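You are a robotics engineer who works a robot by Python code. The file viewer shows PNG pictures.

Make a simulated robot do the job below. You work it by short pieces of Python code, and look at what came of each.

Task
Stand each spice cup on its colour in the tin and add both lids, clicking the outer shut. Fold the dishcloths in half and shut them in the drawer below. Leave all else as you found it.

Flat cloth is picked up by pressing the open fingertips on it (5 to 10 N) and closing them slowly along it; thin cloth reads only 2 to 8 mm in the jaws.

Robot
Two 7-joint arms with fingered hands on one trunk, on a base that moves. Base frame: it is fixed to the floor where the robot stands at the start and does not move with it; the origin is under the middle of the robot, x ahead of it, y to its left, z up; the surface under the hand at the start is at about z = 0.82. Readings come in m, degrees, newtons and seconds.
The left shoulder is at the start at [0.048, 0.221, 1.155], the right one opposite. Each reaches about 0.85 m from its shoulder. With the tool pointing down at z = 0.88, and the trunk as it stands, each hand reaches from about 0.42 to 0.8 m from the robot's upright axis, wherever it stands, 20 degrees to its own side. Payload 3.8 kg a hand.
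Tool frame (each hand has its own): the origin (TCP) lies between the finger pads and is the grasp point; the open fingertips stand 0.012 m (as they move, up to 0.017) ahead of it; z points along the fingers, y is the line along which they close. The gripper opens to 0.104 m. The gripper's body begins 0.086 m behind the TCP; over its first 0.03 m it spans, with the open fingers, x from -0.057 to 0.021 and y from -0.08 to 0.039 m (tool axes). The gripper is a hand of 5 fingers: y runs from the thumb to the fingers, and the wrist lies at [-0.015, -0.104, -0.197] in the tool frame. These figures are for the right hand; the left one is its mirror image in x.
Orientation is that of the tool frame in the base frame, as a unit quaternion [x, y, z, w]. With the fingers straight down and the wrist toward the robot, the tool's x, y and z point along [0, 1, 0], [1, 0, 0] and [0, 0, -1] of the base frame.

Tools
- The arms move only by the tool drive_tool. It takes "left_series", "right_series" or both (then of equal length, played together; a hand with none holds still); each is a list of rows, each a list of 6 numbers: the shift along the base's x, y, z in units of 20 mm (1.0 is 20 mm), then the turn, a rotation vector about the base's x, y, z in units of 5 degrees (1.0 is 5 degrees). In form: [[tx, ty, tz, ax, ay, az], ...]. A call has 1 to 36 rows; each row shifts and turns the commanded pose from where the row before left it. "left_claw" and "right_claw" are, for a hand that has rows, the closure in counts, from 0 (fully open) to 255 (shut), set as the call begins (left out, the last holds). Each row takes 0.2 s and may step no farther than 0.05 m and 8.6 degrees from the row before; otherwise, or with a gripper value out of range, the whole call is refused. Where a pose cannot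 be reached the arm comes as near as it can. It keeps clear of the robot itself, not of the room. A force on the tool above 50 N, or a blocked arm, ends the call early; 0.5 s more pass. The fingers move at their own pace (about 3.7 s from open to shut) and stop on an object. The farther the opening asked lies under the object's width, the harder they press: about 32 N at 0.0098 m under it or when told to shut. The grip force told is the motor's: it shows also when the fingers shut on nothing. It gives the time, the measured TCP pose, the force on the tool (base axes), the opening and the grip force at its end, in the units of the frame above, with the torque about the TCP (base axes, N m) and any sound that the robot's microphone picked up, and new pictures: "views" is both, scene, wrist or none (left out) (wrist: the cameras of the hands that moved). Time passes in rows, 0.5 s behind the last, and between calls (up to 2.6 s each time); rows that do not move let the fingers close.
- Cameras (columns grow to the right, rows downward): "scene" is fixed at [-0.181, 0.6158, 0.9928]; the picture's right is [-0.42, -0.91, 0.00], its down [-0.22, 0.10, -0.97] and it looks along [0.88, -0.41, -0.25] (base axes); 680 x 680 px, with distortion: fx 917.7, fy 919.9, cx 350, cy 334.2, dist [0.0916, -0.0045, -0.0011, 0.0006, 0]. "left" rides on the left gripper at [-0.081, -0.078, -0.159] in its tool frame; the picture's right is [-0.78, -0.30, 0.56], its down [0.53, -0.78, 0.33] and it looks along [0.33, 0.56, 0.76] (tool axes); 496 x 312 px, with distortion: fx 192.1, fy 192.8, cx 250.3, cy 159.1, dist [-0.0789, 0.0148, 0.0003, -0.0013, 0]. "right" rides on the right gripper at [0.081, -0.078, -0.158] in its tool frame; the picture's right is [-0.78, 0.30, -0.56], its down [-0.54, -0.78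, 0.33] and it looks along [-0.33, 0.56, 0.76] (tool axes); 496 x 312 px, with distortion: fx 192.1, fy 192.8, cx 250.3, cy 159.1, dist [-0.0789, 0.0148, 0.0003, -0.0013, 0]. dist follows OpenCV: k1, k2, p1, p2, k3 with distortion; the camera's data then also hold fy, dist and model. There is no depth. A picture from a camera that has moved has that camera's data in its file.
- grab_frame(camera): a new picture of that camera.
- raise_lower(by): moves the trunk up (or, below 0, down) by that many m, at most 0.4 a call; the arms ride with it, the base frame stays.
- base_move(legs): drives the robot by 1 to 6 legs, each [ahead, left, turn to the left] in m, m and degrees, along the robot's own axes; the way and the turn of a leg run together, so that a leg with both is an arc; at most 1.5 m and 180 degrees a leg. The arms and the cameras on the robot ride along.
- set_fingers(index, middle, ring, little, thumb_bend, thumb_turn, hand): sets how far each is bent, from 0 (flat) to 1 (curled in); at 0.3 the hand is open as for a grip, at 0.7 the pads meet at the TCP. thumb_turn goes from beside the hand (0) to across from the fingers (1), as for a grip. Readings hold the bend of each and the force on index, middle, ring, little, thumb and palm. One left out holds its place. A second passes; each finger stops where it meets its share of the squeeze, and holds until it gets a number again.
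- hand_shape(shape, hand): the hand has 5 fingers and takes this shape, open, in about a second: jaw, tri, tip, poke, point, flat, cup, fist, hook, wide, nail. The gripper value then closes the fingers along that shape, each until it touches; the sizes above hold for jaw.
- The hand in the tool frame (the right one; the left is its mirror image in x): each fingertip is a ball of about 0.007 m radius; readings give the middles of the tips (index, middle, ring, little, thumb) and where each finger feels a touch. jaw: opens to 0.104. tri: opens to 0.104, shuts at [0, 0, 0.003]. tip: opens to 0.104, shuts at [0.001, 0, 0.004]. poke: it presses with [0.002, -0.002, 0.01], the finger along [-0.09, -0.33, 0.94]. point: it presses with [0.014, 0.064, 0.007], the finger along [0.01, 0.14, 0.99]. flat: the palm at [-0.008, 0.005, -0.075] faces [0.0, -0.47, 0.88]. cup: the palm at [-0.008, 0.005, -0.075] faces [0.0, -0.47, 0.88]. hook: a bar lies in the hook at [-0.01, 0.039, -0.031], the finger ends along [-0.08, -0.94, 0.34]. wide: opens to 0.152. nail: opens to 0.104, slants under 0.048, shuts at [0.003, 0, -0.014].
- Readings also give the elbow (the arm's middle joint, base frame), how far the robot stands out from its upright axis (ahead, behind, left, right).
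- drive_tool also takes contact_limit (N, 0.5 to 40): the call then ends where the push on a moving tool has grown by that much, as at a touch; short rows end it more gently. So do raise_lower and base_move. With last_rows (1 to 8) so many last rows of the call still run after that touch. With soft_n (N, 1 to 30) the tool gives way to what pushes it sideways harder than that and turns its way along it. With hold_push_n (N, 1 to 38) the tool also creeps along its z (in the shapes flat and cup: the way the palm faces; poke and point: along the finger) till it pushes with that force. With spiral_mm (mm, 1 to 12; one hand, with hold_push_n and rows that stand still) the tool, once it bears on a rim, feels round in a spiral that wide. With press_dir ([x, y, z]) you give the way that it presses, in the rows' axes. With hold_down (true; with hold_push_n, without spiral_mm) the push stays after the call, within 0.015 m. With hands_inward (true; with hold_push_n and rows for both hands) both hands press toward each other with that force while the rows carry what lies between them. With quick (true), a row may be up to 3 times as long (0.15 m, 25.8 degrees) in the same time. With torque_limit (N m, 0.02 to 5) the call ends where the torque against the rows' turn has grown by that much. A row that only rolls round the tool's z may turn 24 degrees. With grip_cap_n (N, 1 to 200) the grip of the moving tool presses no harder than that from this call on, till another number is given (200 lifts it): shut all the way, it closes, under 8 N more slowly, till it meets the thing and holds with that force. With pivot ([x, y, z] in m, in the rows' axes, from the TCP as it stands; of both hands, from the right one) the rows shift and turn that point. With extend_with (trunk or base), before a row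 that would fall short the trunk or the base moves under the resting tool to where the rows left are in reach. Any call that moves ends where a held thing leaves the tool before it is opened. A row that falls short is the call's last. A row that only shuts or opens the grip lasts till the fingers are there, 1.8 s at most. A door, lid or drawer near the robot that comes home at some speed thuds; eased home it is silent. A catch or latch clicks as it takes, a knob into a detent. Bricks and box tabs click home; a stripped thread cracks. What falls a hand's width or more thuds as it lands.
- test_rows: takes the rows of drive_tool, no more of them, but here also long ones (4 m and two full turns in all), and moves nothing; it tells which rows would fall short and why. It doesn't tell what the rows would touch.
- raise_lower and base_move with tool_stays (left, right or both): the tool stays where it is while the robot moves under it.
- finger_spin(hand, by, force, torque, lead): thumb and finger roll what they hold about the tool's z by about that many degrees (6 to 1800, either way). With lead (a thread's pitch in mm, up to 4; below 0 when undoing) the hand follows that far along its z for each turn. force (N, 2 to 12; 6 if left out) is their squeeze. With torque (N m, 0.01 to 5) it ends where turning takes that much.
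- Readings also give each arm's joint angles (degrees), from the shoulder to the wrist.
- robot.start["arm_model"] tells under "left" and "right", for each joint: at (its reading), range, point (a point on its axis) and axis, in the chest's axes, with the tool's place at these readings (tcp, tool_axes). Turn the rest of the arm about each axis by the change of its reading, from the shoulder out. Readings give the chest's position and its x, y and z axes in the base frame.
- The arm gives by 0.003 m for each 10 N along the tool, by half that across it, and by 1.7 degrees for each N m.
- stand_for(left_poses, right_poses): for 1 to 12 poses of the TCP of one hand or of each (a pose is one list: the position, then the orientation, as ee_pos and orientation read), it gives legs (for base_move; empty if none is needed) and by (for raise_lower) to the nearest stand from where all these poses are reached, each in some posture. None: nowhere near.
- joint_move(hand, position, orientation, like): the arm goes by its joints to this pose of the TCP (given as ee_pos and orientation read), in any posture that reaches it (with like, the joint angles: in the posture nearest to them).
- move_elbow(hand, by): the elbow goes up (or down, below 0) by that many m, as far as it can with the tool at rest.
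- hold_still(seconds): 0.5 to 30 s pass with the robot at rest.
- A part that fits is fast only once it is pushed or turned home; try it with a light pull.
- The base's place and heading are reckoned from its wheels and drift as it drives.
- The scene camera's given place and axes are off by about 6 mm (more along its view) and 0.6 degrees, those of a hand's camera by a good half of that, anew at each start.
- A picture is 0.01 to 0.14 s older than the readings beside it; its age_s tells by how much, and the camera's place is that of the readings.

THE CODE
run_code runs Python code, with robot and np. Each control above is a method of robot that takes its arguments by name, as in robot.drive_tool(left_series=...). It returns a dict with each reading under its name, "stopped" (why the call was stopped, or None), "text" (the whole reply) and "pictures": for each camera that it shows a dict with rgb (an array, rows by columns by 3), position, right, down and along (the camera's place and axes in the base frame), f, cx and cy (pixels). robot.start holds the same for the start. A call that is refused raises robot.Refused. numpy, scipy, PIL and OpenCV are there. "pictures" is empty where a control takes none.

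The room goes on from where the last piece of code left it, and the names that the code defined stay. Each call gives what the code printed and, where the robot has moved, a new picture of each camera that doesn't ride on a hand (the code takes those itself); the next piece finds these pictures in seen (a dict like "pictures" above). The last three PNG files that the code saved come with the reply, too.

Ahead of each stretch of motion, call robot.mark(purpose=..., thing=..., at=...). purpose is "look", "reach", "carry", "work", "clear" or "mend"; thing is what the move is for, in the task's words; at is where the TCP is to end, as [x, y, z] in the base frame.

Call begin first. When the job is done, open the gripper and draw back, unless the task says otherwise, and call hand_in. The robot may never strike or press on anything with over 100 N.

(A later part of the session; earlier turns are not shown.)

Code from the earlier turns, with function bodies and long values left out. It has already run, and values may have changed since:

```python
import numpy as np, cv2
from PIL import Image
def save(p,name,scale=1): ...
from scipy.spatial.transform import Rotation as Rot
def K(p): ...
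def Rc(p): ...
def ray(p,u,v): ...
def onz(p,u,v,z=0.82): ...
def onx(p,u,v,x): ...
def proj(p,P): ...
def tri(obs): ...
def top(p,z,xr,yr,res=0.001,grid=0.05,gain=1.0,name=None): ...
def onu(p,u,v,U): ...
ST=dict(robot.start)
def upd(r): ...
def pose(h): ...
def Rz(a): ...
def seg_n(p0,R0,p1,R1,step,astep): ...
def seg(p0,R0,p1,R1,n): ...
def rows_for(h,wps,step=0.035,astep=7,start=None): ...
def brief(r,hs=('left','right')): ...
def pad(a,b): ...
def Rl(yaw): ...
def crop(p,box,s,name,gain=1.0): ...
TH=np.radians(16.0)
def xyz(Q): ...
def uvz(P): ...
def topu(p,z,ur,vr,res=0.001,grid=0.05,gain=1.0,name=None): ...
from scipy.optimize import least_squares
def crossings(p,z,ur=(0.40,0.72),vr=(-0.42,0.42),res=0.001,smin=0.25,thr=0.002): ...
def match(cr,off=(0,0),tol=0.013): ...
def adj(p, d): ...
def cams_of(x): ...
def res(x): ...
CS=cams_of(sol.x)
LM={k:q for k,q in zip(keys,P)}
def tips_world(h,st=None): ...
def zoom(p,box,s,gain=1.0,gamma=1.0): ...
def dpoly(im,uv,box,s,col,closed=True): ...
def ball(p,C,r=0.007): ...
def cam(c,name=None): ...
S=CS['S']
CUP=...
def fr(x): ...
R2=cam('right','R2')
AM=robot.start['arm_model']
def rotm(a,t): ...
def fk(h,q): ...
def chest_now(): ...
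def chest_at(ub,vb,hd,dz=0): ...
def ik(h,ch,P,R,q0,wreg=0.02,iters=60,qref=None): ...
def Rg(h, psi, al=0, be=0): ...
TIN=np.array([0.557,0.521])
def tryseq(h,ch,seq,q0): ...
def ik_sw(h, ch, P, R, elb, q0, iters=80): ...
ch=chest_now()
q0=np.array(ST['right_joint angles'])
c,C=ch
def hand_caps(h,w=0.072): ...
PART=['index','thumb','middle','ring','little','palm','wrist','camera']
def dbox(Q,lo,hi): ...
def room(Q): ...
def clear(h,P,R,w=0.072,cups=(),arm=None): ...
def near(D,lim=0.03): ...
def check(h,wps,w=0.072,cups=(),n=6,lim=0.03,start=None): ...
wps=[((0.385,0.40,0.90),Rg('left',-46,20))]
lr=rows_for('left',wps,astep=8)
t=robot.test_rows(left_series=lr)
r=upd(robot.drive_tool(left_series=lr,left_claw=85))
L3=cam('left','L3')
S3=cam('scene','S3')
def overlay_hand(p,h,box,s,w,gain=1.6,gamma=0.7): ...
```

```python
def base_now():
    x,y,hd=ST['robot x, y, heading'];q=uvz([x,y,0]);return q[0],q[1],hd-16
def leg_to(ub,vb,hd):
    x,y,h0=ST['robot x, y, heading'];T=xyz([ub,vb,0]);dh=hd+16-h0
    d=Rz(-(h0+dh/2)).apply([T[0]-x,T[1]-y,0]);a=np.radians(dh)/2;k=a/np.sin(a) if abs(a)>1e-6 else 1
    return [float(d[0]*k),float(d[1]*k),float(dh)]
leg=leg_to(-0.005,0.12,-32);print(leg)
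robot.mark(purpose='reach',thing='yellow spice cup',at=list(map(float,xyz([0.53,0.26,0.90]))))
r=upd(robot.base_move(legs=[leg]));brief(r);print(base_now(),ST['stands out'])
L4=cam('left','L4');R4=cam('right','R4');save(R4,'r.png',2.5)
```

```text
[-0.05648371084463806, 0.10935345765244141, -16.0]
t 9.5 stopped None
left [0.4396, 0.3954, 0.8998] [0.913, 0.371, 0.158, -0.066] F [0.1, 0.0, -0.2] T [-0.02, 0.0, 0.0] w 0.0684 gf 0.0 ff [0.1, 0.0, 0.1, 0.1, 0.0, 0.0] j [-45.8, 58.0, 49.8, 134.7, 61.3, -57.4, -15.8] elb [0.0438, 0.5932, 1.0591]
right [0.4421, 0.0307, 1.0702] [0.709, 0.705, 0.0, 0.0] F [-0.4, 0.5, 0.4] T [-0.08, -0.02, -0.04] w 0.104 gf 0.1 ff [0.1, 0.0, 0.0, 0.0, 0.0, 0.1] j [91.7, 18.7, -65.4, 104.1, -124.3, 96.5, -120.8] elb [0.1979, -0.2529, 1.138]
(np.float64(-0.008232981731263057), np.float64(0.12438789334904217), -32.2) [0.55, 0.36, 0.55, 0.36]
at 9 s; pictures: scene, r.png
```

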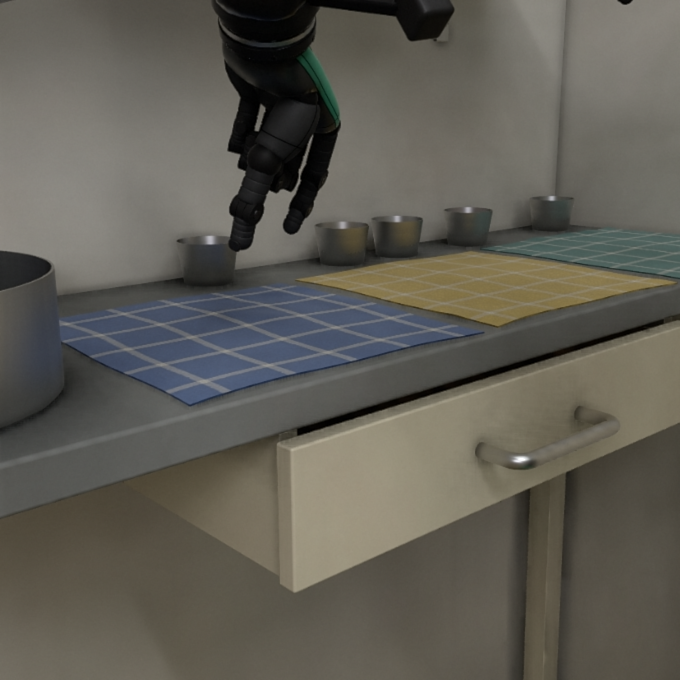

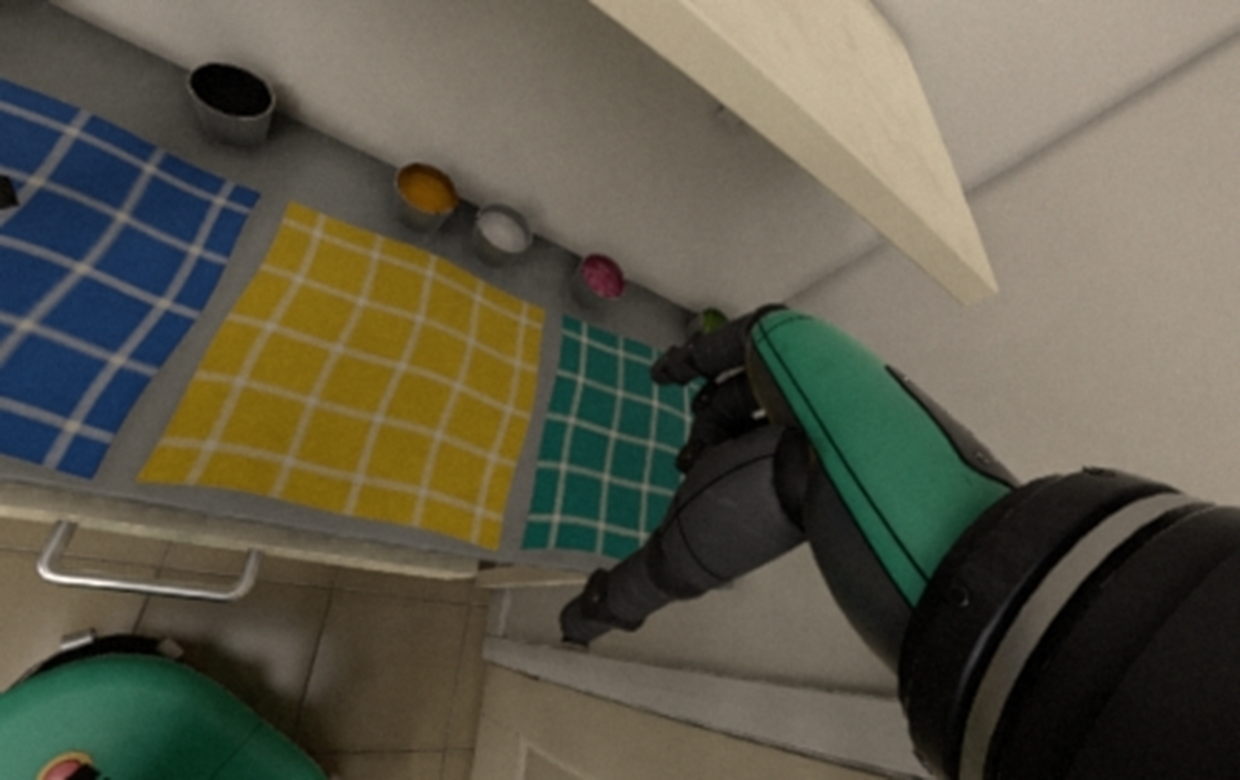

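```python
def rob(P):
    x,y,hd=ST['robot x, y, heading'];return Rz(hd).apply(P)+np.array([x,y,0])
def sim_joint(h,q1,w=0.104,lim=0.1):
    c,C=chest_now();q0=np.array(ST[h+'_joint angles']);worst={};oth='left' if h=='right' else 'right'
    Co,ro,_=hand_caps(oth);Po,Ro=pose(oth);Wo=Po+Ro.apply(Co);Ch,rh,_=hand_caps(h,w)
    for s in np.linspace(0.0,1,21):
        p,Rm,pt,_=fk(h,q0+(q1-q0)*s);R=Rot.from_matrix(C@Rm)
        D=clear(h,C@p+c,R,w,arm=(uvz(C@pt[3]+c),uvz(C@pt[5]+c)));W=C@p+c+R.apply(Ch)
        D['other']=(round(float((np.linalg.norm(W[:,None]-Wo[None],axis=2)-rh[:,None]-ro[None]).min()),3),'')
        for k,v in D.items():
            if k not in worst or v[0]<worst[k][0]:worst[k]=v+(round(float(s),2),)
    return near(worst,lim)
hd=ST['robot x, y, heading'][2]
PR=rob((0.375,-0.12,0.87));RR=Rl(hd+20)
q1,e,pts=ik_sw('right',chest_now(),PR,RR,rob((0.02,-0.29,0.87)),[0,20,-20,130,30,-90,30]);print(q1.round(0),e,uvz(pts[3]),uvz(PR))
print(sim_joint('right',q1,lim=0.15))
# drift check on landmarks
def locate(p,z=0.828,tol=0.012,verbose=True):
    cr,_=crossings(p,z);A=[];B=[]
    for k,Lm in LM.items():
        if abs(Lm[2]-0.828)>0.003: continue
        d=[np.linalg.norm(Q[:2]-Lm[:2]) for Q,_,_ in cr]
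        if d and min(d)<tol:A.append(Lm);B.append(cr[int(np.argmin(d))][1])
    A=np.array(A);B=np.array(B);c0=A.mean(0)
    def f(x):
        X=c0+Rz(x[3]).apply(A-c0)+x[:3];return (proj(p,xyz(X))-B).ravel()
    s=least_squares(f,np.zeros(4),loss='soft_l1',f_scale=0.5)
    if verbose:print(len(A),'centre',c0,'offset',s.x,'rms px',np.sqrt(np.median(s.fun**2)))
    return s.x,c0
for p in(CS['L1'],CS['L0'],L3,L4,R2,R4):locate(p)
```

```text
[  1.  14. -15. 143.  11. -95.   5.] 0.00027411746913368973 [-0.1201 -0.1391  0.8681] [ 0.2451 -0.177   0.87  ]
{'side': (0.1211, 'thumb', 0.75), 'frame': (0.0943, 'thumb', 0.75), 'door': (0.053, 'forearm', 0.0), 'shelf': (0.0507, 'index', 0.0), 'counter': (0.0923, 'index', 0.95), 'other': (0.146, '', 0.25)}
21 centre [0.5477 0.2702 0.8281] offset [-0.0001 -0.      0.0002 -0.0005] rms px 0.07518896443715456
28 centre [0.5545 0.1695 0.8281] offset [ 0.      0.      0.     -0.0096] rms px 0.05506278468437127
32 centre [0.557  0.1502 0.8281] offset [-0.0015  0.0024 -0.0006 -0.1355] rms px 0.0961129255082039
41 centre [0.5676 0.1387 0.8281] offset [-0.0024  0.0036 -0.0005 -0.1672] rms px 0.10598845419380687
56 centre [0.5593 0.0114 0.828 ] offset [ 0.0014  0.0009  0.0006 -0.1273] rms px 0.09891203974220425
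47 centre [ 0.5656 -0.0113  0.8282] offset [-0.0001  0.0011  0.0007 -0.1811] rms px 0.0845672148817886
at 9 s; pictures: none, as the robot has not moved
```

```python
robot.mark(purpose='clear',thing='right arm, out of the way of the spice cups',at=list(map(float,PR)))
r=upd(robot.joint_move(hand='right',position=list(map(float,PR)),orientation=list(map(float,RR.as_quat())),like=list(map(float,q1))));brief(r);print(ST['stands out'],ST['chest position'])
R5=cam('right','R5');save(R5,'r.png',2.5)
```

```text
t 14.0 stopped None
left [0.4398, 0.3949, 0.8999] [0.913, 0.371, 0.159, -0.066] F [0.2, -0.1, -0.2] T [0.01, 0.01, 0.01] w 0.0684 gf 0.1 ff [0.0, 0.0, 0.1, 0.0, 0.1, 0.0] j [-45.8, 58.0, 49.7, 134.7, 61.3, -57.4, -15.8] elb [0.0438, 0.5932, 1.0591]
right [0.2838, -0.1024, 0.8698] [0.683, 0.73, 0.001, 0.0] F [-0.2, -0.2, 0.1] T [0.03, -0.01, 0.02] w 0.104 gf 0.1 ff [0.0, 0.0, 0.1, 0.0, 0.0, 0.0] j [1.2, 14.5, -14.9, 143.3, 11.7, -95.1, 6.1] elb [-0.079, -0.1699, 0.869]
[0.44, 0.36, 0.55, 0.36] [-0.034, 0.115, 1.16]
at 14 s; pictures: scene, r.png
```

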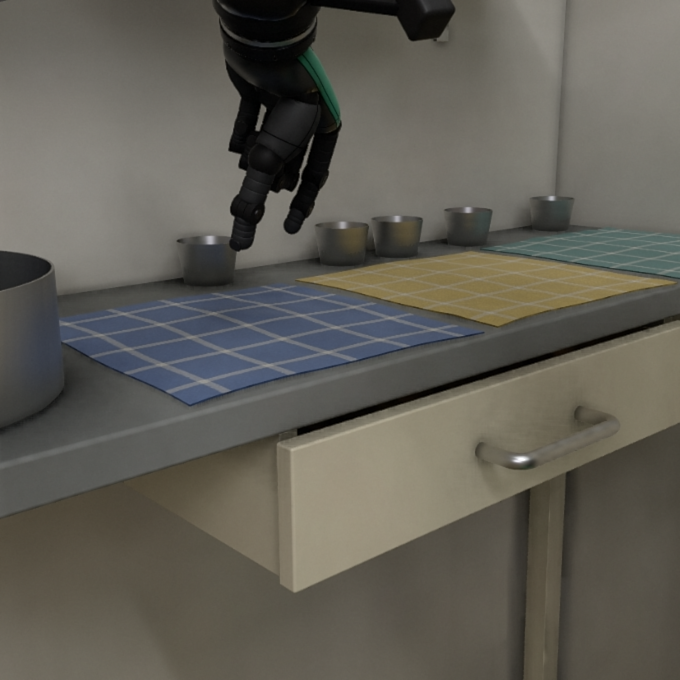

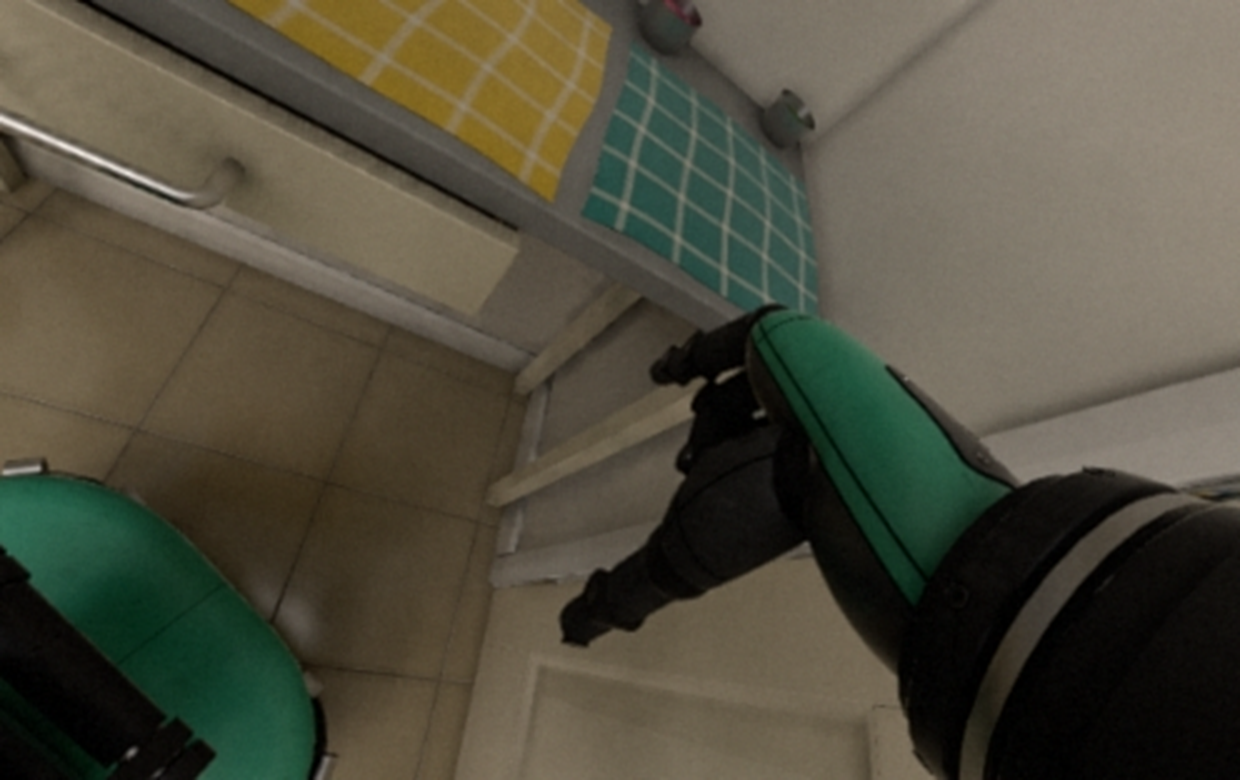

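```python
def onv(p,u,v,V):
    n=np.array([-np.sin(TH),np.cos(TH),0]);d=ray(p,u,v);o=p['position'];return o+d*(V-o@n)/(d@n)
Image.fromarray(zoom(R5,(380,130,496,230),8,1.8,0.8)).save('r.png')
print(uvz(onv(R5,485,197,-0.41)),uvz(R5['position']))
print('frame foot',uvz(onz(R5,492/2.5,583/2.5,0)),uvz(onz(R5,497/2.5,560/2.5,0)),'door foot',uvz(onz(R5,460/2.5,770/2.5,0)),'leg',uvz(onz(R5,492/2.5,500/2.5,0)))
print('base',[uvz(onz(R5,a/2.5,b/2.5,0.15)) for a,b in[(320,720),(290,640),(130,495),(30,470)]],base_now())
print('trunk',[uvz(onz(R5,a/2.5,b/2.5,z)) for a,b in[(20,560),(215,760)] for z in (0.4,0.6)])
print('green',tri([(R5,797/2.5,110/2.5),(S,(1176+.5)/3+159.5,(55+.5)/3+179.5)]),uvz(tri([(R5,797/2.5,110/2.5),(S,(1176+.5)/3+159.5,(55+.5)/3+179.5)])[0]))
ZG=0.863
def cups_except(k): return [(n,c) for n,c in CUP.items() if n!=k]
for psi,al in((-90,16),(-90,22),(-100,22),(-110,22),(-110,26)):
    R=Rg('left',psi,al);P=xyz([*CUP['yellow'],0.860])-R.apply([0,0,0.004])
    print(psi,al,near(clear('left',P,R,0.069,list(CUP.items())),0.05))
```

```text
[ 0.2701 -0.41    1.0239] [ 0.1767 -0.0748  1.0399]
frame foot [ 0.2723 -0.4226  0.    ] [ 0.3196 -0.4217  0.    ] door foot [-0.0618 -0.4434  0.    ] leg [ 0.4404 -0.3786  0.    ]
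base [array([ 0.026 , -0.1676,  0.15  ]), array([ 0.1219, -0.0934,  0.15  ]), array([0.2636, 0.1661, 0.15  ]), array([0.2649, 0.2748, 0.15  ])] (np.float64(-0.008232981731263057), np.float64(0.12438789334904217), -32.2)
trunk [array([0.1659, 0.144 , 0.4   ]), array([0.1693, 0.0756, 0.6   ]), array([ 0.0284, -0.0636,  0.4   ]), array([ 0.0747, -0.0671,  0.6   ])]
green (array([ 0.7974, -0.1316,  0.8631]), [0.004884173502472406, 0.004884173502472269]) [ 0.7302 -0.3463  0.8631]
-90 16 {'wall': (0.0076, 'little'), 'counter': (0.025, 'index'), 'yellow': (0.0076, 'thumb'), 'white': (-0.0015, 'index')}
-90 22 {'wall': (0.0144, 'little'), 'counter': (0.0251, 'index'), 'yellow': (0.0076, 'thumb'), 'white': (-0.0016, 'index')}
-100 22 {'wall': (0.0176, 'palm'), 'counter': (0.0251, 'index'), 'yellow': (0.0076, 'thumb'), 'white': (0.0009, 'index')}
-110 22 {'wall': (0.0075, 'palm'), 'counter': (0.0251, 'index'), 'yellow': (0.0076, 'thumb'), 'white': (0.0053, 'index')}
-110 26 {'wall': (0.0148, 'palm'), 'counter': (0.0251, 'index'), 'yellow': (0.0076, 'thumb'), 'white': (0.0055, 'index')}
at 14 s; pictures: r.png
```

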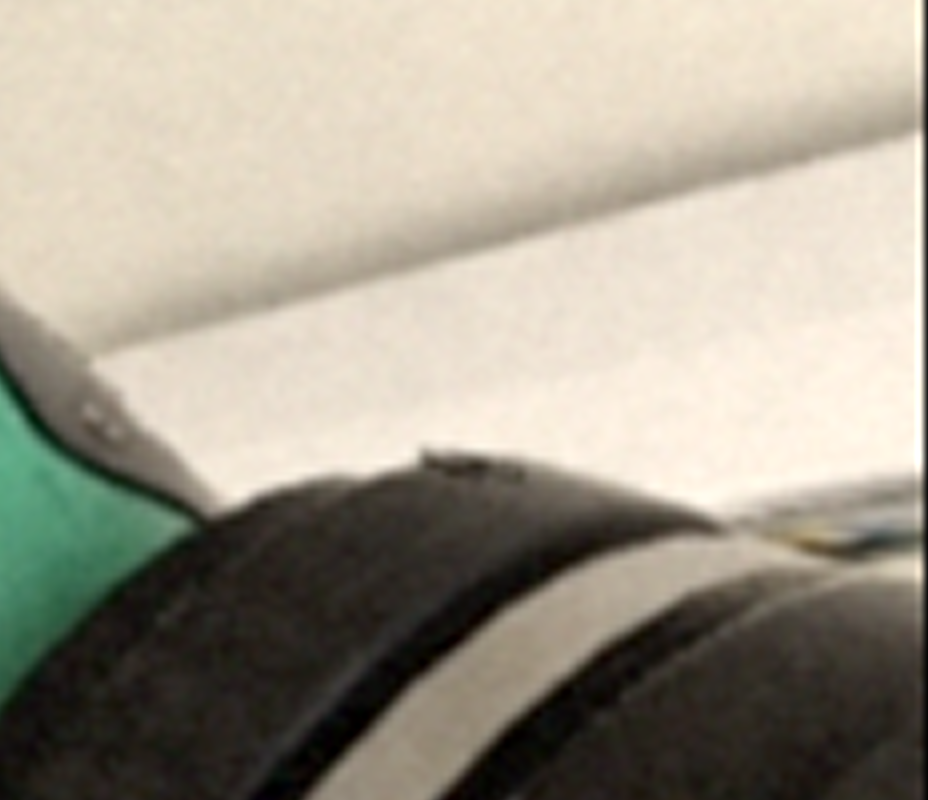

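```python
def tcp_for(u,v,z,R): return xyz([u,v,z])-R.apply([0,0,0.004])
def go(h,wps,claw=None,step=0.035,astep=7.5,test=True,quiet=False,extra=0,**kw):
    rows=rows_for(h,wps,step,astep)+[[0.]*6]*extra
    if test:
        t=robot.test_rows(**{h+'_series':rows})['text']
        if not t.startswith('every row'): print('TEST:',t);raise RuntimeError('not in reach')
    a={h+'_series':rows}
    if claw is not None:a[h+'_claw']=int(claw)
    r=upd(robot.drive_tool(**a,**kw))
    if not quiet:
        brief(r,(h,));print('uvz',uvz(r[h+'_ee_pos']),'elbow',uvz(r[h+'_elbow']),'err',(np.array(r[h+'_ee_pos'])-wps[-1][0])*1000)
    return r
def mark(p,t,P): robot.mark(purpose=p,thing=t,at=[round(float(a),4) for a in P])
RY=Rg('left',-110,24)
wps=[(tcp_for(0.64,0.07,0.892,RY),RY),(tcp_for(0.708,0.020,0.886,RY),RY,0.025)]
print(check('left',wps,0.069,list(CUP.items()),lim=0.05))
mark('reach','yellow spice cup',tcp_for(*CUP['yellow'],0.859,RY))
r=go('left',wps)
L6=cam('left','L6');S6=cam('scene','S6');locate(L6)
def circ(c,r,n=60):
    t=np.linspace(0,2*np.pi,n,endpoint=False);return np.stack([c[0]+r*np.cos(t),c[1]+r*np.sin(t),np.full(n,c[2])],1)
def show_cups(p,box,s,cups,h=None,gain=1.5,gamma=0.7):
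    im=zoom(p,box,s,gain,gamma)
    for c in cups:
        c=list(c)+[0.867] if len(c)==2 else list(c)
        dpoly(im,proj(p,xyz(circ(c,0.028))),box,s,(0,255,0));dpoly(im,proj(p,xyz(circ([c[0],c[1],c[2]-0.04],0.0225))),box,s,(0,160,255))
    if h:
        for T in tips_world(h)[[0,4]]:dpoly(im,ball(p,T),box,s,(255,0,0))
    return im
Image.fromarray(show_cups(L6,(170,90,350,280),6,CUP.values(),'left')).save('l.png')
Image.fromarray(show_cups(S6,(260,120,500,290),5,CUP.values(),'left')).save('s.png')
```

```text
{'wall': (0.0302, 'palm', 2.0), 'shelf': (0.027, 'wrist', 0.5), 'yellow': (0.0153, 'thumb', 2.0), 'white': (0.0213, 'index', 2.0)}
t 16.3 stopped stopped in row 9 (left hand): the arm was blocked; the commanded pose is now the measured one
left [0.6017, 0.2411, 0.8931] [0.978, -0.034, 0.205, 0.006] F [0.0, 0.1, -0.2] T [-0.03, -0.01, 0.0] w 0.0684 gf 0.1 ff [0.1, 0.0, 0.0, 0.0, 0.0, 0.1] j [-58.9, 118.8, 46.4, 88.6, 138.5, -34.3, -89.3] elb [0.2821, 0.5099, 1.1968]
left joints allow a turn about the tool's z of: [100.0, -60.0] | the left forearm leant on something, up to 20 N | stops so far: 1 | stopped in row 9 (left hand): the arm was blocked; the commanded pose is now the measured one
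uvz [0.6448 0.0659 0.8931] elbow [0.4117 0.4124 1.1968] err [-71.7376  26.61     3.4458]
31 centre [ 0.5756 -0.0153  0.8282] offset [ 0.0012  0.0071 -0.0016 -0.174 ] rms px 0.26617435580050974
at 16 s; pictures: scene, l.png, s.png
```

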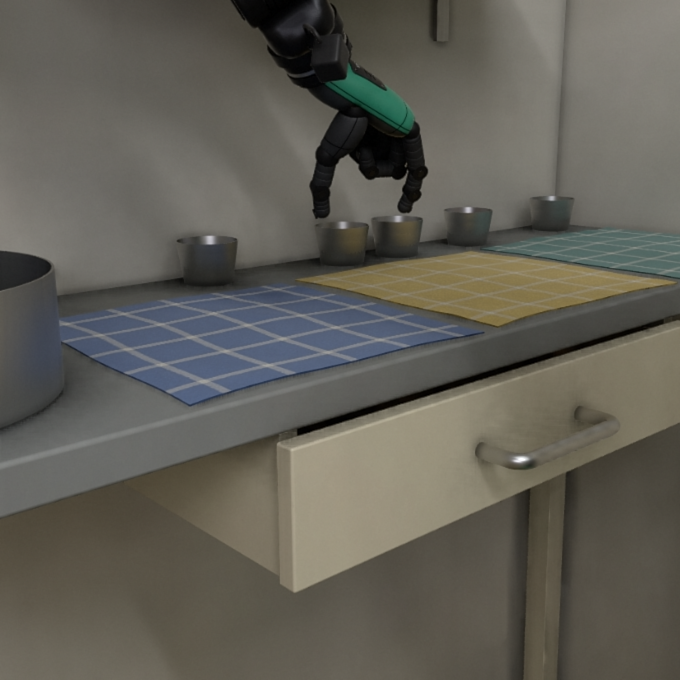

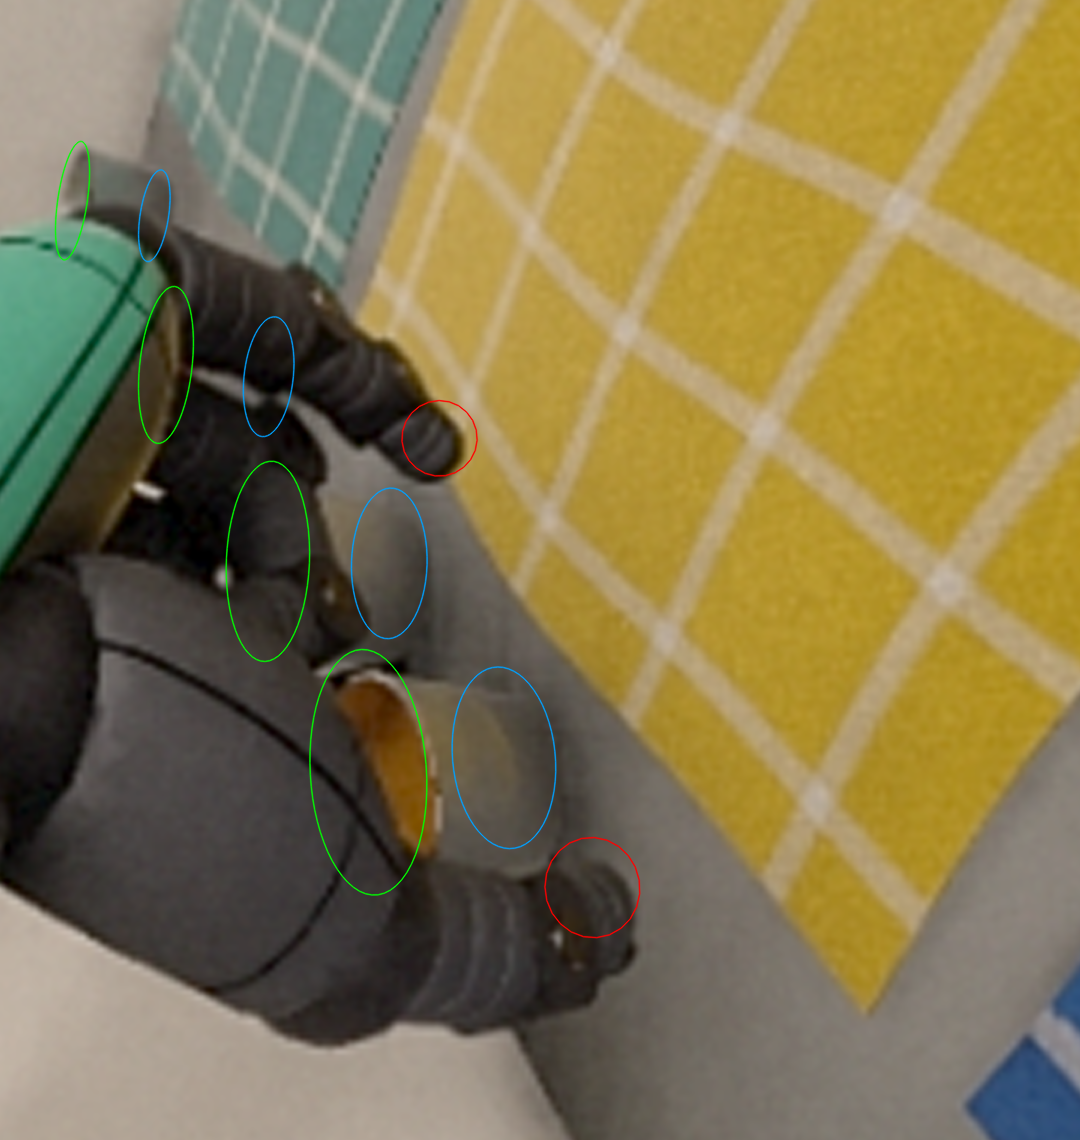

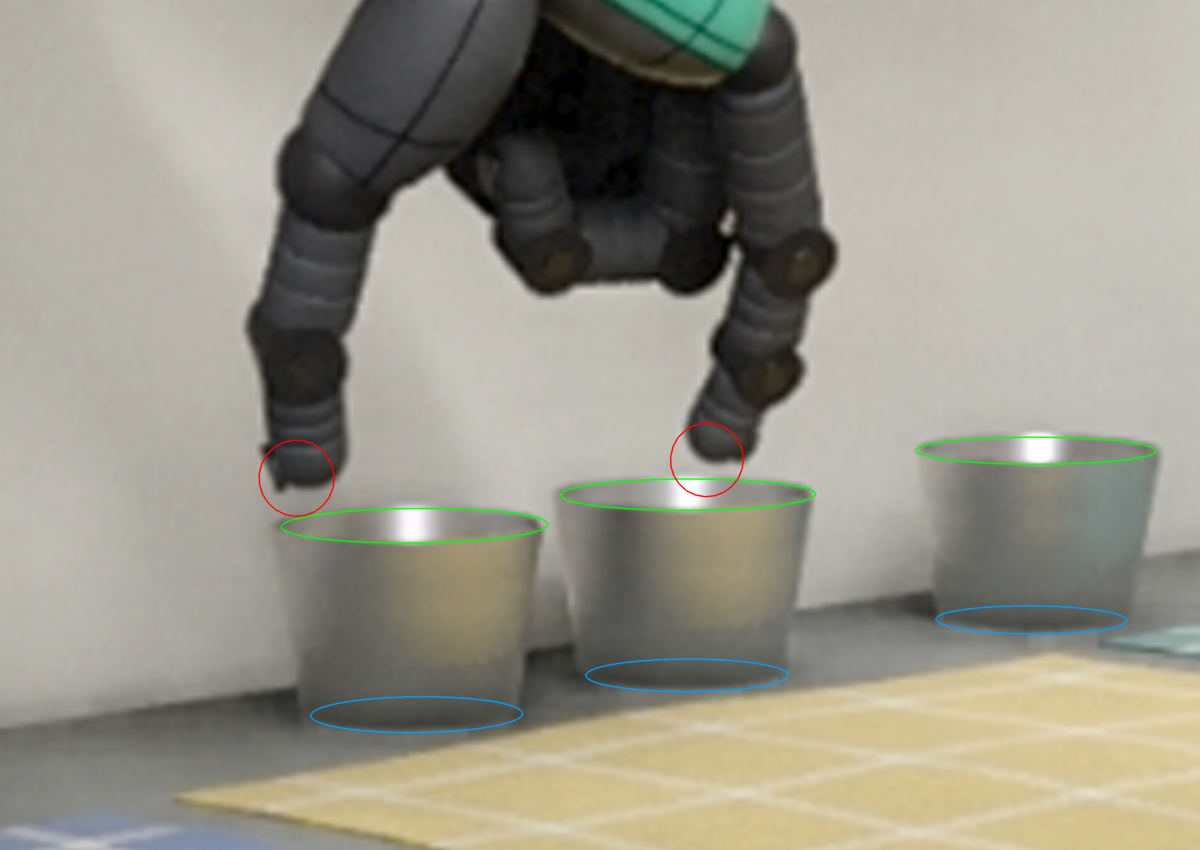

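```python
def follow(h,ch,q0,wps,W=None,n=30,gain=0.0,qref=None):
    c,C=ch;q=np.array(q0,float);rg=np.array(AM[h]['range']);p,Rm,_,_=fk(h,q);P=C@p+c;R=Rot.from_matrix(C@Rm);out=[]
    W=np.ones(7) if W is None else np.array(W,float)
    for wp in wps:
        P1=np.array(wp[0]);R1=wp[1];rv=(R1*R.inv()).as_rotvec()
        for s in np.linspace(0,1,n+1)[1:]:
            Pt=C.T@(P+(P1-P)*s-c);Rt=C.T@(Rot.from_rotvec(rv*s)*R).as_matrix()
            for it in range(3):
                p,Rm,pts,ax=fk(h,q);e=np.r_[Pt-p,0.2*Rot.from_matrix(Rt@Rm.T).as_rotvec()]
                J=np.vstack([np.cross(ax,p-pts).T,0.2*ax.T]);Wi=np.diag(1/W)
                Jp=Wi@J.T@np.linalg.inv(J@Wi@J.T+1e-5*np.eye(6));dq=Jp@e
                if gain and it==0:dq+=(np.eye(7)-Jp@J)@np.radians(qref-q)*gain
                q=np.clip(q+np.degrees(dq),rg[:,0],rg[:,1])
            p,Rm,pts,ax=fk(h,q);out.append((q.copy(),uvz(C@pts[3]+c),uvz(C@pts[5]+c),C@p+c,Rot.from_matrix(C@Rm)))
        P,R=P1,R1
    return out
o=follow('left',chest_now(),[-45.8,58.0,49.7,134.7,61.3,-57.4,-15.8],[pose('left')]);print(o[-1][:2],ST['left_joint angles'])
o=follow('left',(np.array([0.0086,0,1.1597]),np.array(robot.start['chest axes']).T),[-33.4,68.9,74.6,131.4,57.4,-115.4,66.1],[(np.array([0.3861,0.4005,0.8998]),Rot.from_quat([0.852,0.494,0.147,-0.089]))]);print(o[-1][:2],[-45.8,58.1,49.8,134.7,61.4,-57.5,-16.0])
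mark('mend','left elbow, clear of the shelf',ST['left_ee_pos'])
r=upd(robot.move_elbow(hand='left',by=-0.22));brief(r,('left',));print(uvz(r['left_elbow']))
```

```text
(array([-62.521 , 117.3112,  51.7069,  88.5878, 134.0831, -35.7014, -86.7045]), array([0.4099, 0.4167, 1.1876])) [-58.9, 118.8, 46.4, 88.6, 138.5, -34.3, -89.3]
(array([-49.6263,  59.8457,  52.3177, 134.5115,  62.046 , -55.3738, -14.6399]), array([0.087 , 0.4799, 1.0711])) [-45.8, 58.1, 49.8, 134.7, 61.4, -57.5, -16.0]
t 17.2 stopped None
left [0.6028, 0.241, 0.8925] [0.978, -0.034, 0.205, 0.006] F [0.1, 0.1, -0.2] T [-0.02, 0.0, -0.01] w 0.0684 gf 0.0 ff [0.1, 0.1, 0.0, 0.0, 0.1, 0.0] j [-62.7, 116.6, 53.0, 89.1, 132.5, -36.3, -85.5] elb [0.2799, 0.5152, 1.1828]
left hand out of reach, approached as far as the arm can: row 1 | the left forearm leant on something, up to 11 N | stops so far: 1
[0.4111 0.4181 1.1828]
at 17 s; pictures: scene
```

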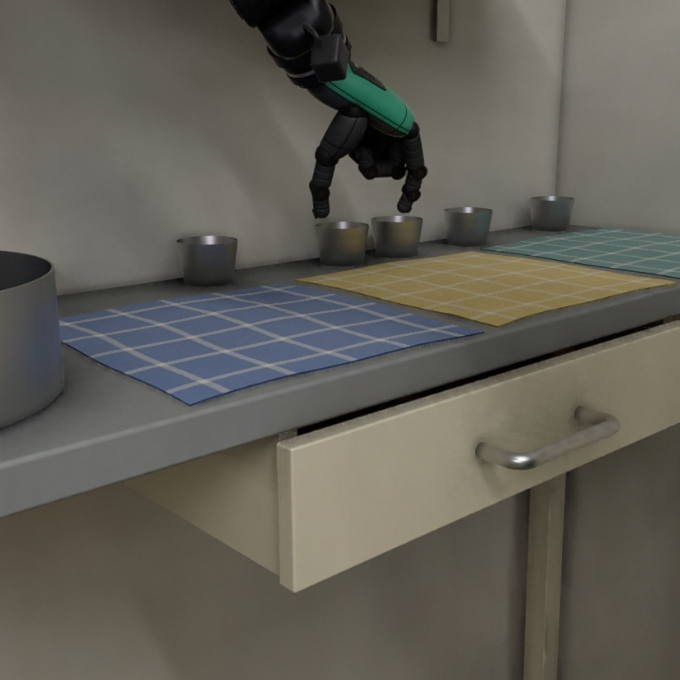

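```python
def path_clear(h,o,w=0.069,cups=(),lim=0.04):
    worst={}
    for i,(q,e,wr,P,R) in enumerate(o):
        for k,v in clear(h,P,R,w,cups,arm=(e,wr)).items():
            if k not in worst or v[0]<worst[k][0]:worst[k]=v+(i,)
    return near(worst,lim)
def jpath(h,q1,n=20):
    c,C=chest_now();q0=np.array(ST[h+'_joint angles']);o=[]
    for s in np.linspace(0,1,n+1):
        q=q0+(q1-q0)*s;p,Rm,pt,_=fk(h,q);o.append((q,uvz(C@pt[3]+c),uvz(C@pt[5]+c),C@p+c,Rot.from_matrix(C@Rm)))
    return o
for tgt in((0.645,0.066,0.892),(0.60,0.10,0.90),(0.58,0.12,0.90)):
    P=tcp_for(*tgt,RY)
    for ez in(0.98,1.05):
        q1,e,pts=ik_sw('left',chest_now(),P,RY,xyz((0.36,0.38,ez)),[20,50,-10,100,70,-60,-50])
        o=jpath('left',q1);print(tgt,q1.round(0),round(e,4),uvz(pts[3]))
        print('  ',path_clear('left',o[1:],cups=list(CUP.items())),[ (uvz(x[3]).round(2).tolist(),round(x[1][2],2)) for x in o[::4]])
print(clear('left',o[0][3],o[0][4],arm=(o[0][1],o[0][2]))['shelf'])
```

```text
(0.645, 0.066, 0.892) [ 39.  43. -12.  90.  74. -78. -74.] 0.0 [0.3699 0.3789 0.9776]
   {'shelf': (-0.035, 'forearm', 2), 'counter': (0.0222, 'thumb', 15), 'red': (0.0287, 'thumb', 10), 'black': (0.0322, 'thumb', 17)} [([0.65, 0.07, 0.89], np.float64(1.18)), ([0.7, 0.21, 0.93], np.float64(1.18)), ([0.69, 0.29, 0.92], np.float64(1.14)), ([0.68, 0.29, 0.88], np.float64(1.07)), ([0.66, 0.2, 0.86], np.float64(1.0)), ([0.64, 0.07, 0.9], np.float64(0.98))]
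(0.645, 0.066, 0.892) [ 46.  56. -30.  90.  87. -66. -72.] 0.0 [0.3844 0.4143 1.0268]
   {'shelf': (-0.037, 'forearm', 3), 'counter': (0.0308, 'thumb', 15), 'red': (0.0392, 'thumb', 10), 'black': (0.0276, 'index', 13)} [([0.65, 0.07, 0.89], np.float64(1.18)), ([0.7, 0.2, 0.93], np.float64(1.19)), ([0.7, 0.27, 0.92], np.float64(1.16)), ([0.68, 0.27, 0.89], np.float64(1.1)), ([0.67, 0.19, 0.87], np.float64(1.05)), ([0.64, 0.07, 0.9], np.float64(1.03))]
(0.6, 0.1, 0.9) [ 25.  44.   1. 104.  74. -82. -71.] 0.0 [0.3353 0.408  0.9567]
   {'shelf': (-0.0304, 'forearm', 2), 'counter': (0.0378, 'index', 15)} [([0.65, 0.07, 0.89], np.float64(1.18)), ([0.68, 0.19, 0.93], np.float64(1.18)), ([0.67, 0.26, 0.92], np.float64(1.14)), ([0.64, 0.27, 0.89], np.float64(1.07)), ([0.62, 0.21, 0.88], np.float64(1.0)), ([0.6, 0.1, 0.9], np.float64(0.96))]
(0.6, 0.1, 0.9) [ 28.  59. -12. 104.  85. -69. -68.] 0.0 [0.3499 0.4522 1.0124]
   {'shelf': (-0.0317, 'forearm', 3)} [([0.65, 0.07, 0.89], np.float64(1.18)), ([0.67, 0.17, 0.92], np.float64(1.19)), ([0.67, 0.24, 0.92], np.float64(1.16)), ([0.65, 0.24, 0.9], np.float64(1.11)), ([0.62, 0.19, 0.89], np.float64(1.05)), ([0.6, 0.1, 0.9], np.float64(1.01))]
(0.58, 0.12, 0.9) [ 18.  43.   7. 109.  74. -85. -71.] 0.0 [0.3148 0.4194 0.9462]
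   {'shelf': (-0.0279, 'forearm', 2)} [([0.65, 0.07, 0.89], np.float64(1.18)), ([0.67, 0.18, 0.92], np.float64(1.18)), ([0.65, 0.25, 0.92], np.float64(1.14)), ([0.62, 0.26, 0.9], np.float64(1.07)), ([0.6, 0.21, 0.88], np.float64(1.0)), ([0.58, 0.12, 0.9], np.float64(0.95))]
(0.58, 0.12, 0.9) [ 17.  59.  -1. 109.  85. -70. -68.] 0.0 [0.329  0.4687 1.0051]
   {'shelf': (-0.0282, 'forearm', 2)} [([0.65, 0.07, 0.89], np.float64(1.18)), ([0.66, 0.16, 0.92], np.float64(1.19)), ([0.65, 0.22, 0.92], np.float64(1.16)), ([0.63, 0.24, 0.9], np.float64(1.11)), ([0.6, 0.2, 0.89], np.float64(1.05)), ([0.58, 0.12, 0.9], np.float64(1.01))]
(-0.0168, 'forearm')
at 17 s; pictures: none, as the robot has not moved
```

```python
def swivel(h,ch,q,by):
    # move the elbow by 'by' in z with the tool at rest
    c,C=ch;q=np.array(q,float);rg=np.array(AM[h]['range']);p0,R0,pts,_=fk(h,q);z0=(C@pts[3])[2];o=[]
    for it in range(400):
        p,Rm,pts,ax=fk(h,q);z=(C@pts[3])[2]
        if it%10==0:o.append((q.copy(),uvz(C@pts[3]+c),uvz(C@pts[5]+c),C@p+c,Rot.from_matrix(C@Rm)))
        if abs(z-z0)>=abs(by):break
        J=np.vstack([np.cross(ax,p-pts).T,0.2*ax.T]);n=np.linalg.svd(J)[2][-1]
        dz=(C@(np.cross(ax[:3],pts[3]-pts[:3]).T@n[:3]))[2]
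        if abs(dz)<2e-3:break
        e=np.r_[p0-p,0.2*Rot.from_matrix(R0@Rm.T).as_rotvec()]
        qn=q+np.degrees(n*np.sign(dz*by)*0.02+np.linalg.pinv(J)@e)
        if (qn<rg[:,0]+3).any() or (qn>rg[:,1]-3).any():
            if ((qn<rg[:,0]+3)&(qn<q)).any() or ((qn>rg[:,1]-3)&(qn>q)).any():break
        q=qn
    p,Rm,pts,ax=fk(h,q);o.append((q.copy(),uvz(C@pts[3]+c),uvz(C@pts[5]+c),C@p+c,Rot.from_matrix(C@Rm)))
    return o
def sh(x): return '%s elb %s'%(x[0].round(0),x[1].round(2))
for tgt,psi in(((0.58,0.15,0.90),-95),((0.56,0.19,0.90),-85),((0.54,0.22,0.90),-75),((0.54,0.15,0.90),-110),((0.50,0.15,0.90),-100)):
    R=Rg('left',psi,22);o=follow('left',chest_now(),ST['left_joint angles'],[(tcp_for(*tgt,R),R)],n=20)
    o2=swivel('left',chest_now(),o[-1][0],-0.25)
    o3=follow('left',chest_now(),o2[-1][0],[(tcp_for(0.66,0.05,0.892,RY),RY),(tcp_for(0.727,0.018,0.86,RY),RY)],n=15)
    print(tgt,psi,sh(o[-1]),'|',sh(o2[-1]),'|',sh(o3[-1]));print('    ',path_clear('left',o[2:]),path_clear('left',o2),path_clear('left',o3))
```

```text
(0.58, 0.15, 0.9) -95 [-43.  90.  42. 116.  97. -40. -51.] elb [0.33 0.52 1.14] | [-43.  90.  42. 116.  97. -40. -51.] elb [0.33 0.52 1.14] | [ -66.  139.   46.   57.  164.  -41. -109.] elb [0.44 0.31 1.19]
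     {'shelf': (-0.0123, 'forearm', 0)} {'shelf': (0.02, 'wrist', 0)} {'wall': (0.0018, 'palm', 29), 'shelf': (-0.045, 'forearm', 29)}
(0.56, 0.19, 0.9) -85 [-42.  75.  44. 124.  81. -48. -38.] elb [0.28 0.54 1.1 ] | [  19.    7.   32.  124.   38. -108.  -72.] elb [0.25 0.29 0.87] | [ 57.  13.  11.  56.  39. -87. -98.] elb [0.39 0.22 0.99]
     {'shelf': (-0.011, 'forearm', 0)} {'shelf': (0.0287, 'wrist', 0)} {'wall': (0.0111, 'palm', 29), 'shelf': (0.0228, 'wrist', 2), 'counter': (0.0251, 'index', 29)}
(0.54, 0.22, 0.9) -75 [-43.  65.  47. 132.  70. -54. -27.] elb [0.24 0.55 1.07] | [  14.    4.   36.  132.   34. -107.  -67.] elb [0.22 0.29 0.86] | [ 57.  13.  11.  56.  39. -87. -98.] elb [0.39 0.22 0.99]
     {'shelf': (-0.0093, 'forearm', 0)} {} {'wall': (0.0111, 'palm', 29), 'shelf': (0.0245, 'wrist', 5), 'counter': (0.0251, 'index', 29)}
(0.54, 0.15, 0.9) -110 [-48.  86.  47. 118. 108. -47. -71.] elb [0.32 0.53 1.13] | [  19.   16.   25.  118.   56. -111.  -80.] elb [0.27 0.32 0.88] | [ 56.  16.   6.  56.  45. -85. -96.] elb [0.39 0.24 0.99]
     {'shelf': (-0.0113, 'forearm', 0)} {'shelf': (0.0206, 'wrist', 0)} {'wall': (0.0111, 'palm', 29), 'shelf': (0.0207, 'wrist', 0), 'counter': (0.0251, 'index', 29)}
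(0.5, 0.15, 0.9) -100 [-44.  77.  45. 131.  88. -48. -48.] elb [0.28 0.54 1.1 ] | [  13.    7.   27.  131.   46. -112.  -74.] elb [0.22 0.3  0.86] | [ 57.  14.   9.  56.  41. -86. -98.] elb [0.39 0.23 0.99]
     {'shelf': (-0.0101, 'forearm', 0)} {} {'wall': (0.0111, 'palm', 29), 'shelf': (0.0242, 'wrist', 5), 'counter': (0.0251, 'index', 29)}
at 17 s; pictures: none, as the robot has not moved
```

```python
R=Rg('left',-85,22);P=tcp_for(0.555,0.195,0.90,R)
mark('mend','left elbow, clear of the shelf',P)
r=go('left',[(P,R)])
if r['stopped'] is None and ST['left_joint angles'][1]<82:
    o2=swivel('left',chest_now(),ST['left_joint angles'],-0.17);print(sh(o2[-1]),path_clear('left',o2))
    r=upd(robot.move_elbow(hand='left',by=-0.17));brief(r,('left',));print(uvz(r['left_elbow']))
```

```text
t 18.7 stopped None
left [0.4787, 0.3396, 0.903] [0.966, 0.178, 0.187, -0.031] F [0.2, 0.1, -0.3] T [-0.02, 0.0, 0.0] w 0.0684 gf 0.0 ff [0.0, 0.0, 0.0, 0.1, 0.1, 0.0] j [-34.4, 70.6, 38.3, 125.0, 79.5, -51.3, -39.9] elb [0.1101, 0.5969, 1.0771]
left joints allow a turn about the tool's z of: [180.0, -180.0] | stops so far: 1
uvz [0.5538 0.1945 0.903 ] elbow [0.2704 0.5434 1.0771] err [ 0.3479 -0.2878 -0.7087]
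[  3.  31.  26. 125.  57. -89. -55.] elb [0.24 0.42 0.91] {'shelf': (0.0319, 'wrist', 0)}
t 20.2 stopped None
left [0.4789, 0.3396, 0.9029] [0.965, 0.182, 0.186, -0.033] F [0.2, -0.1, -0.2] T [0.01, 0.01, 0.0] w 0.0684 gf 0.1 ff [0.1, 0.1, 0.0, 0.1, 0.0, 0.0] j [1.9, 33.2, 25.8, 125.1, 58.6, -87.3, -53.5] elb [0.1161, 0.4799, 0.9132]
stops so far: 1
[0.2439 0.4293 0.9132]
at 20 s; pictures: scene
```

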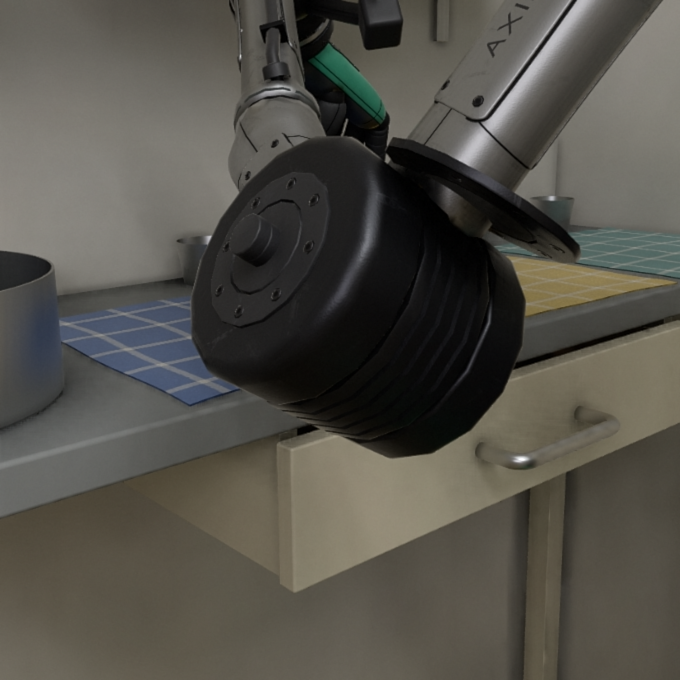

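```python
def sim(h,wps,w=0.069,cups=(),lim=0.04,q0=None,ch=None,verbose=True):
    o=follow(h,ch or chest_now(),ST[h+'_joint angles'] if q0 is None else q0,wps,n=10)
    D=path_clear(h,o,w,cups,lim)
    if verbose:
        for i in range(9,len(o),10):print('  wp',i//10,sh(o[i]),'err %.4f'%np.linalg.norm(o[i][3]-wps[i//10][0]))
        print('  ',D)
    return o,D
wps=[(tcp_for(0.65,0.06,0.892,RY),RY),(tcp_for(0.712,0.022,0.884,RY),RY,0.025)]
o,D=sim('left',wps,cups=list(CUP.items()))
assert min(v[0] for v in D.values())>0.008
mark('reach','yellow spice cup',tcp_for(*CUP['yellow'],0.859,RY))
r=go('left',wps)
L7=cam('left','L7');S7=cam('scene','S7');off=locate(L7)
Image.fromarray(show_cups(L7,(170,90,350,280),6,CUP.values(),'left')).save('l.png')
Image.fromarray(show_cups(S7,(260,120,500,290),5,CUP.values(),'left')).save('s.png')
```

```text
wp 0 [ 38.  33.  -4.  88.  65. -85. -78.] elb [0.36 0.34 0.96] err 0.0001
  wp 1 [ 54.  27. -10.  64.  61. -81. -86.] elb [0.4  0.28 0.99] err 0.0001
   {'wall': (0.0262, 'palm', 19), 'shelf': (0.0238, 'wrist', 2), 'yellow': (0.0149, 'thumb', 19), 'white': (0.0196, 'index', 19)}
t 22.7 stopped None
left [0.6768, 0.2184, 0.8875] [0.977, -0.038, 0.209, 0.007] F [0.1, 0.1, -0.1] T [-0.02, 0.01, -0.01] w 0.0684 gf 0.0 ff [0.0, 0.0, 0.0, 0.0, 0.1, 0.0] j [54.3, 27.7, -10.6, 64.2, 61.9, -81.3, -86.7] elb [0.3039, 0.3839, 0.9932]
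left joints allow a turn about the tool's z of: [50.0, -230.0] | stops so far: 1
uvz [0.7108 0.0234 0.8875] elbow [0.3979 0.2853 0.9932] err [ 0.0687  0.885  -0.1542]
24 centre [ 0.5932 -0.0653  0.8282] offset [ 0.0001  0.0046 -0.0019 -0.0111] rms px 0.2459898100169006
at 23 s; pictures: scene, l.png, s.png
```

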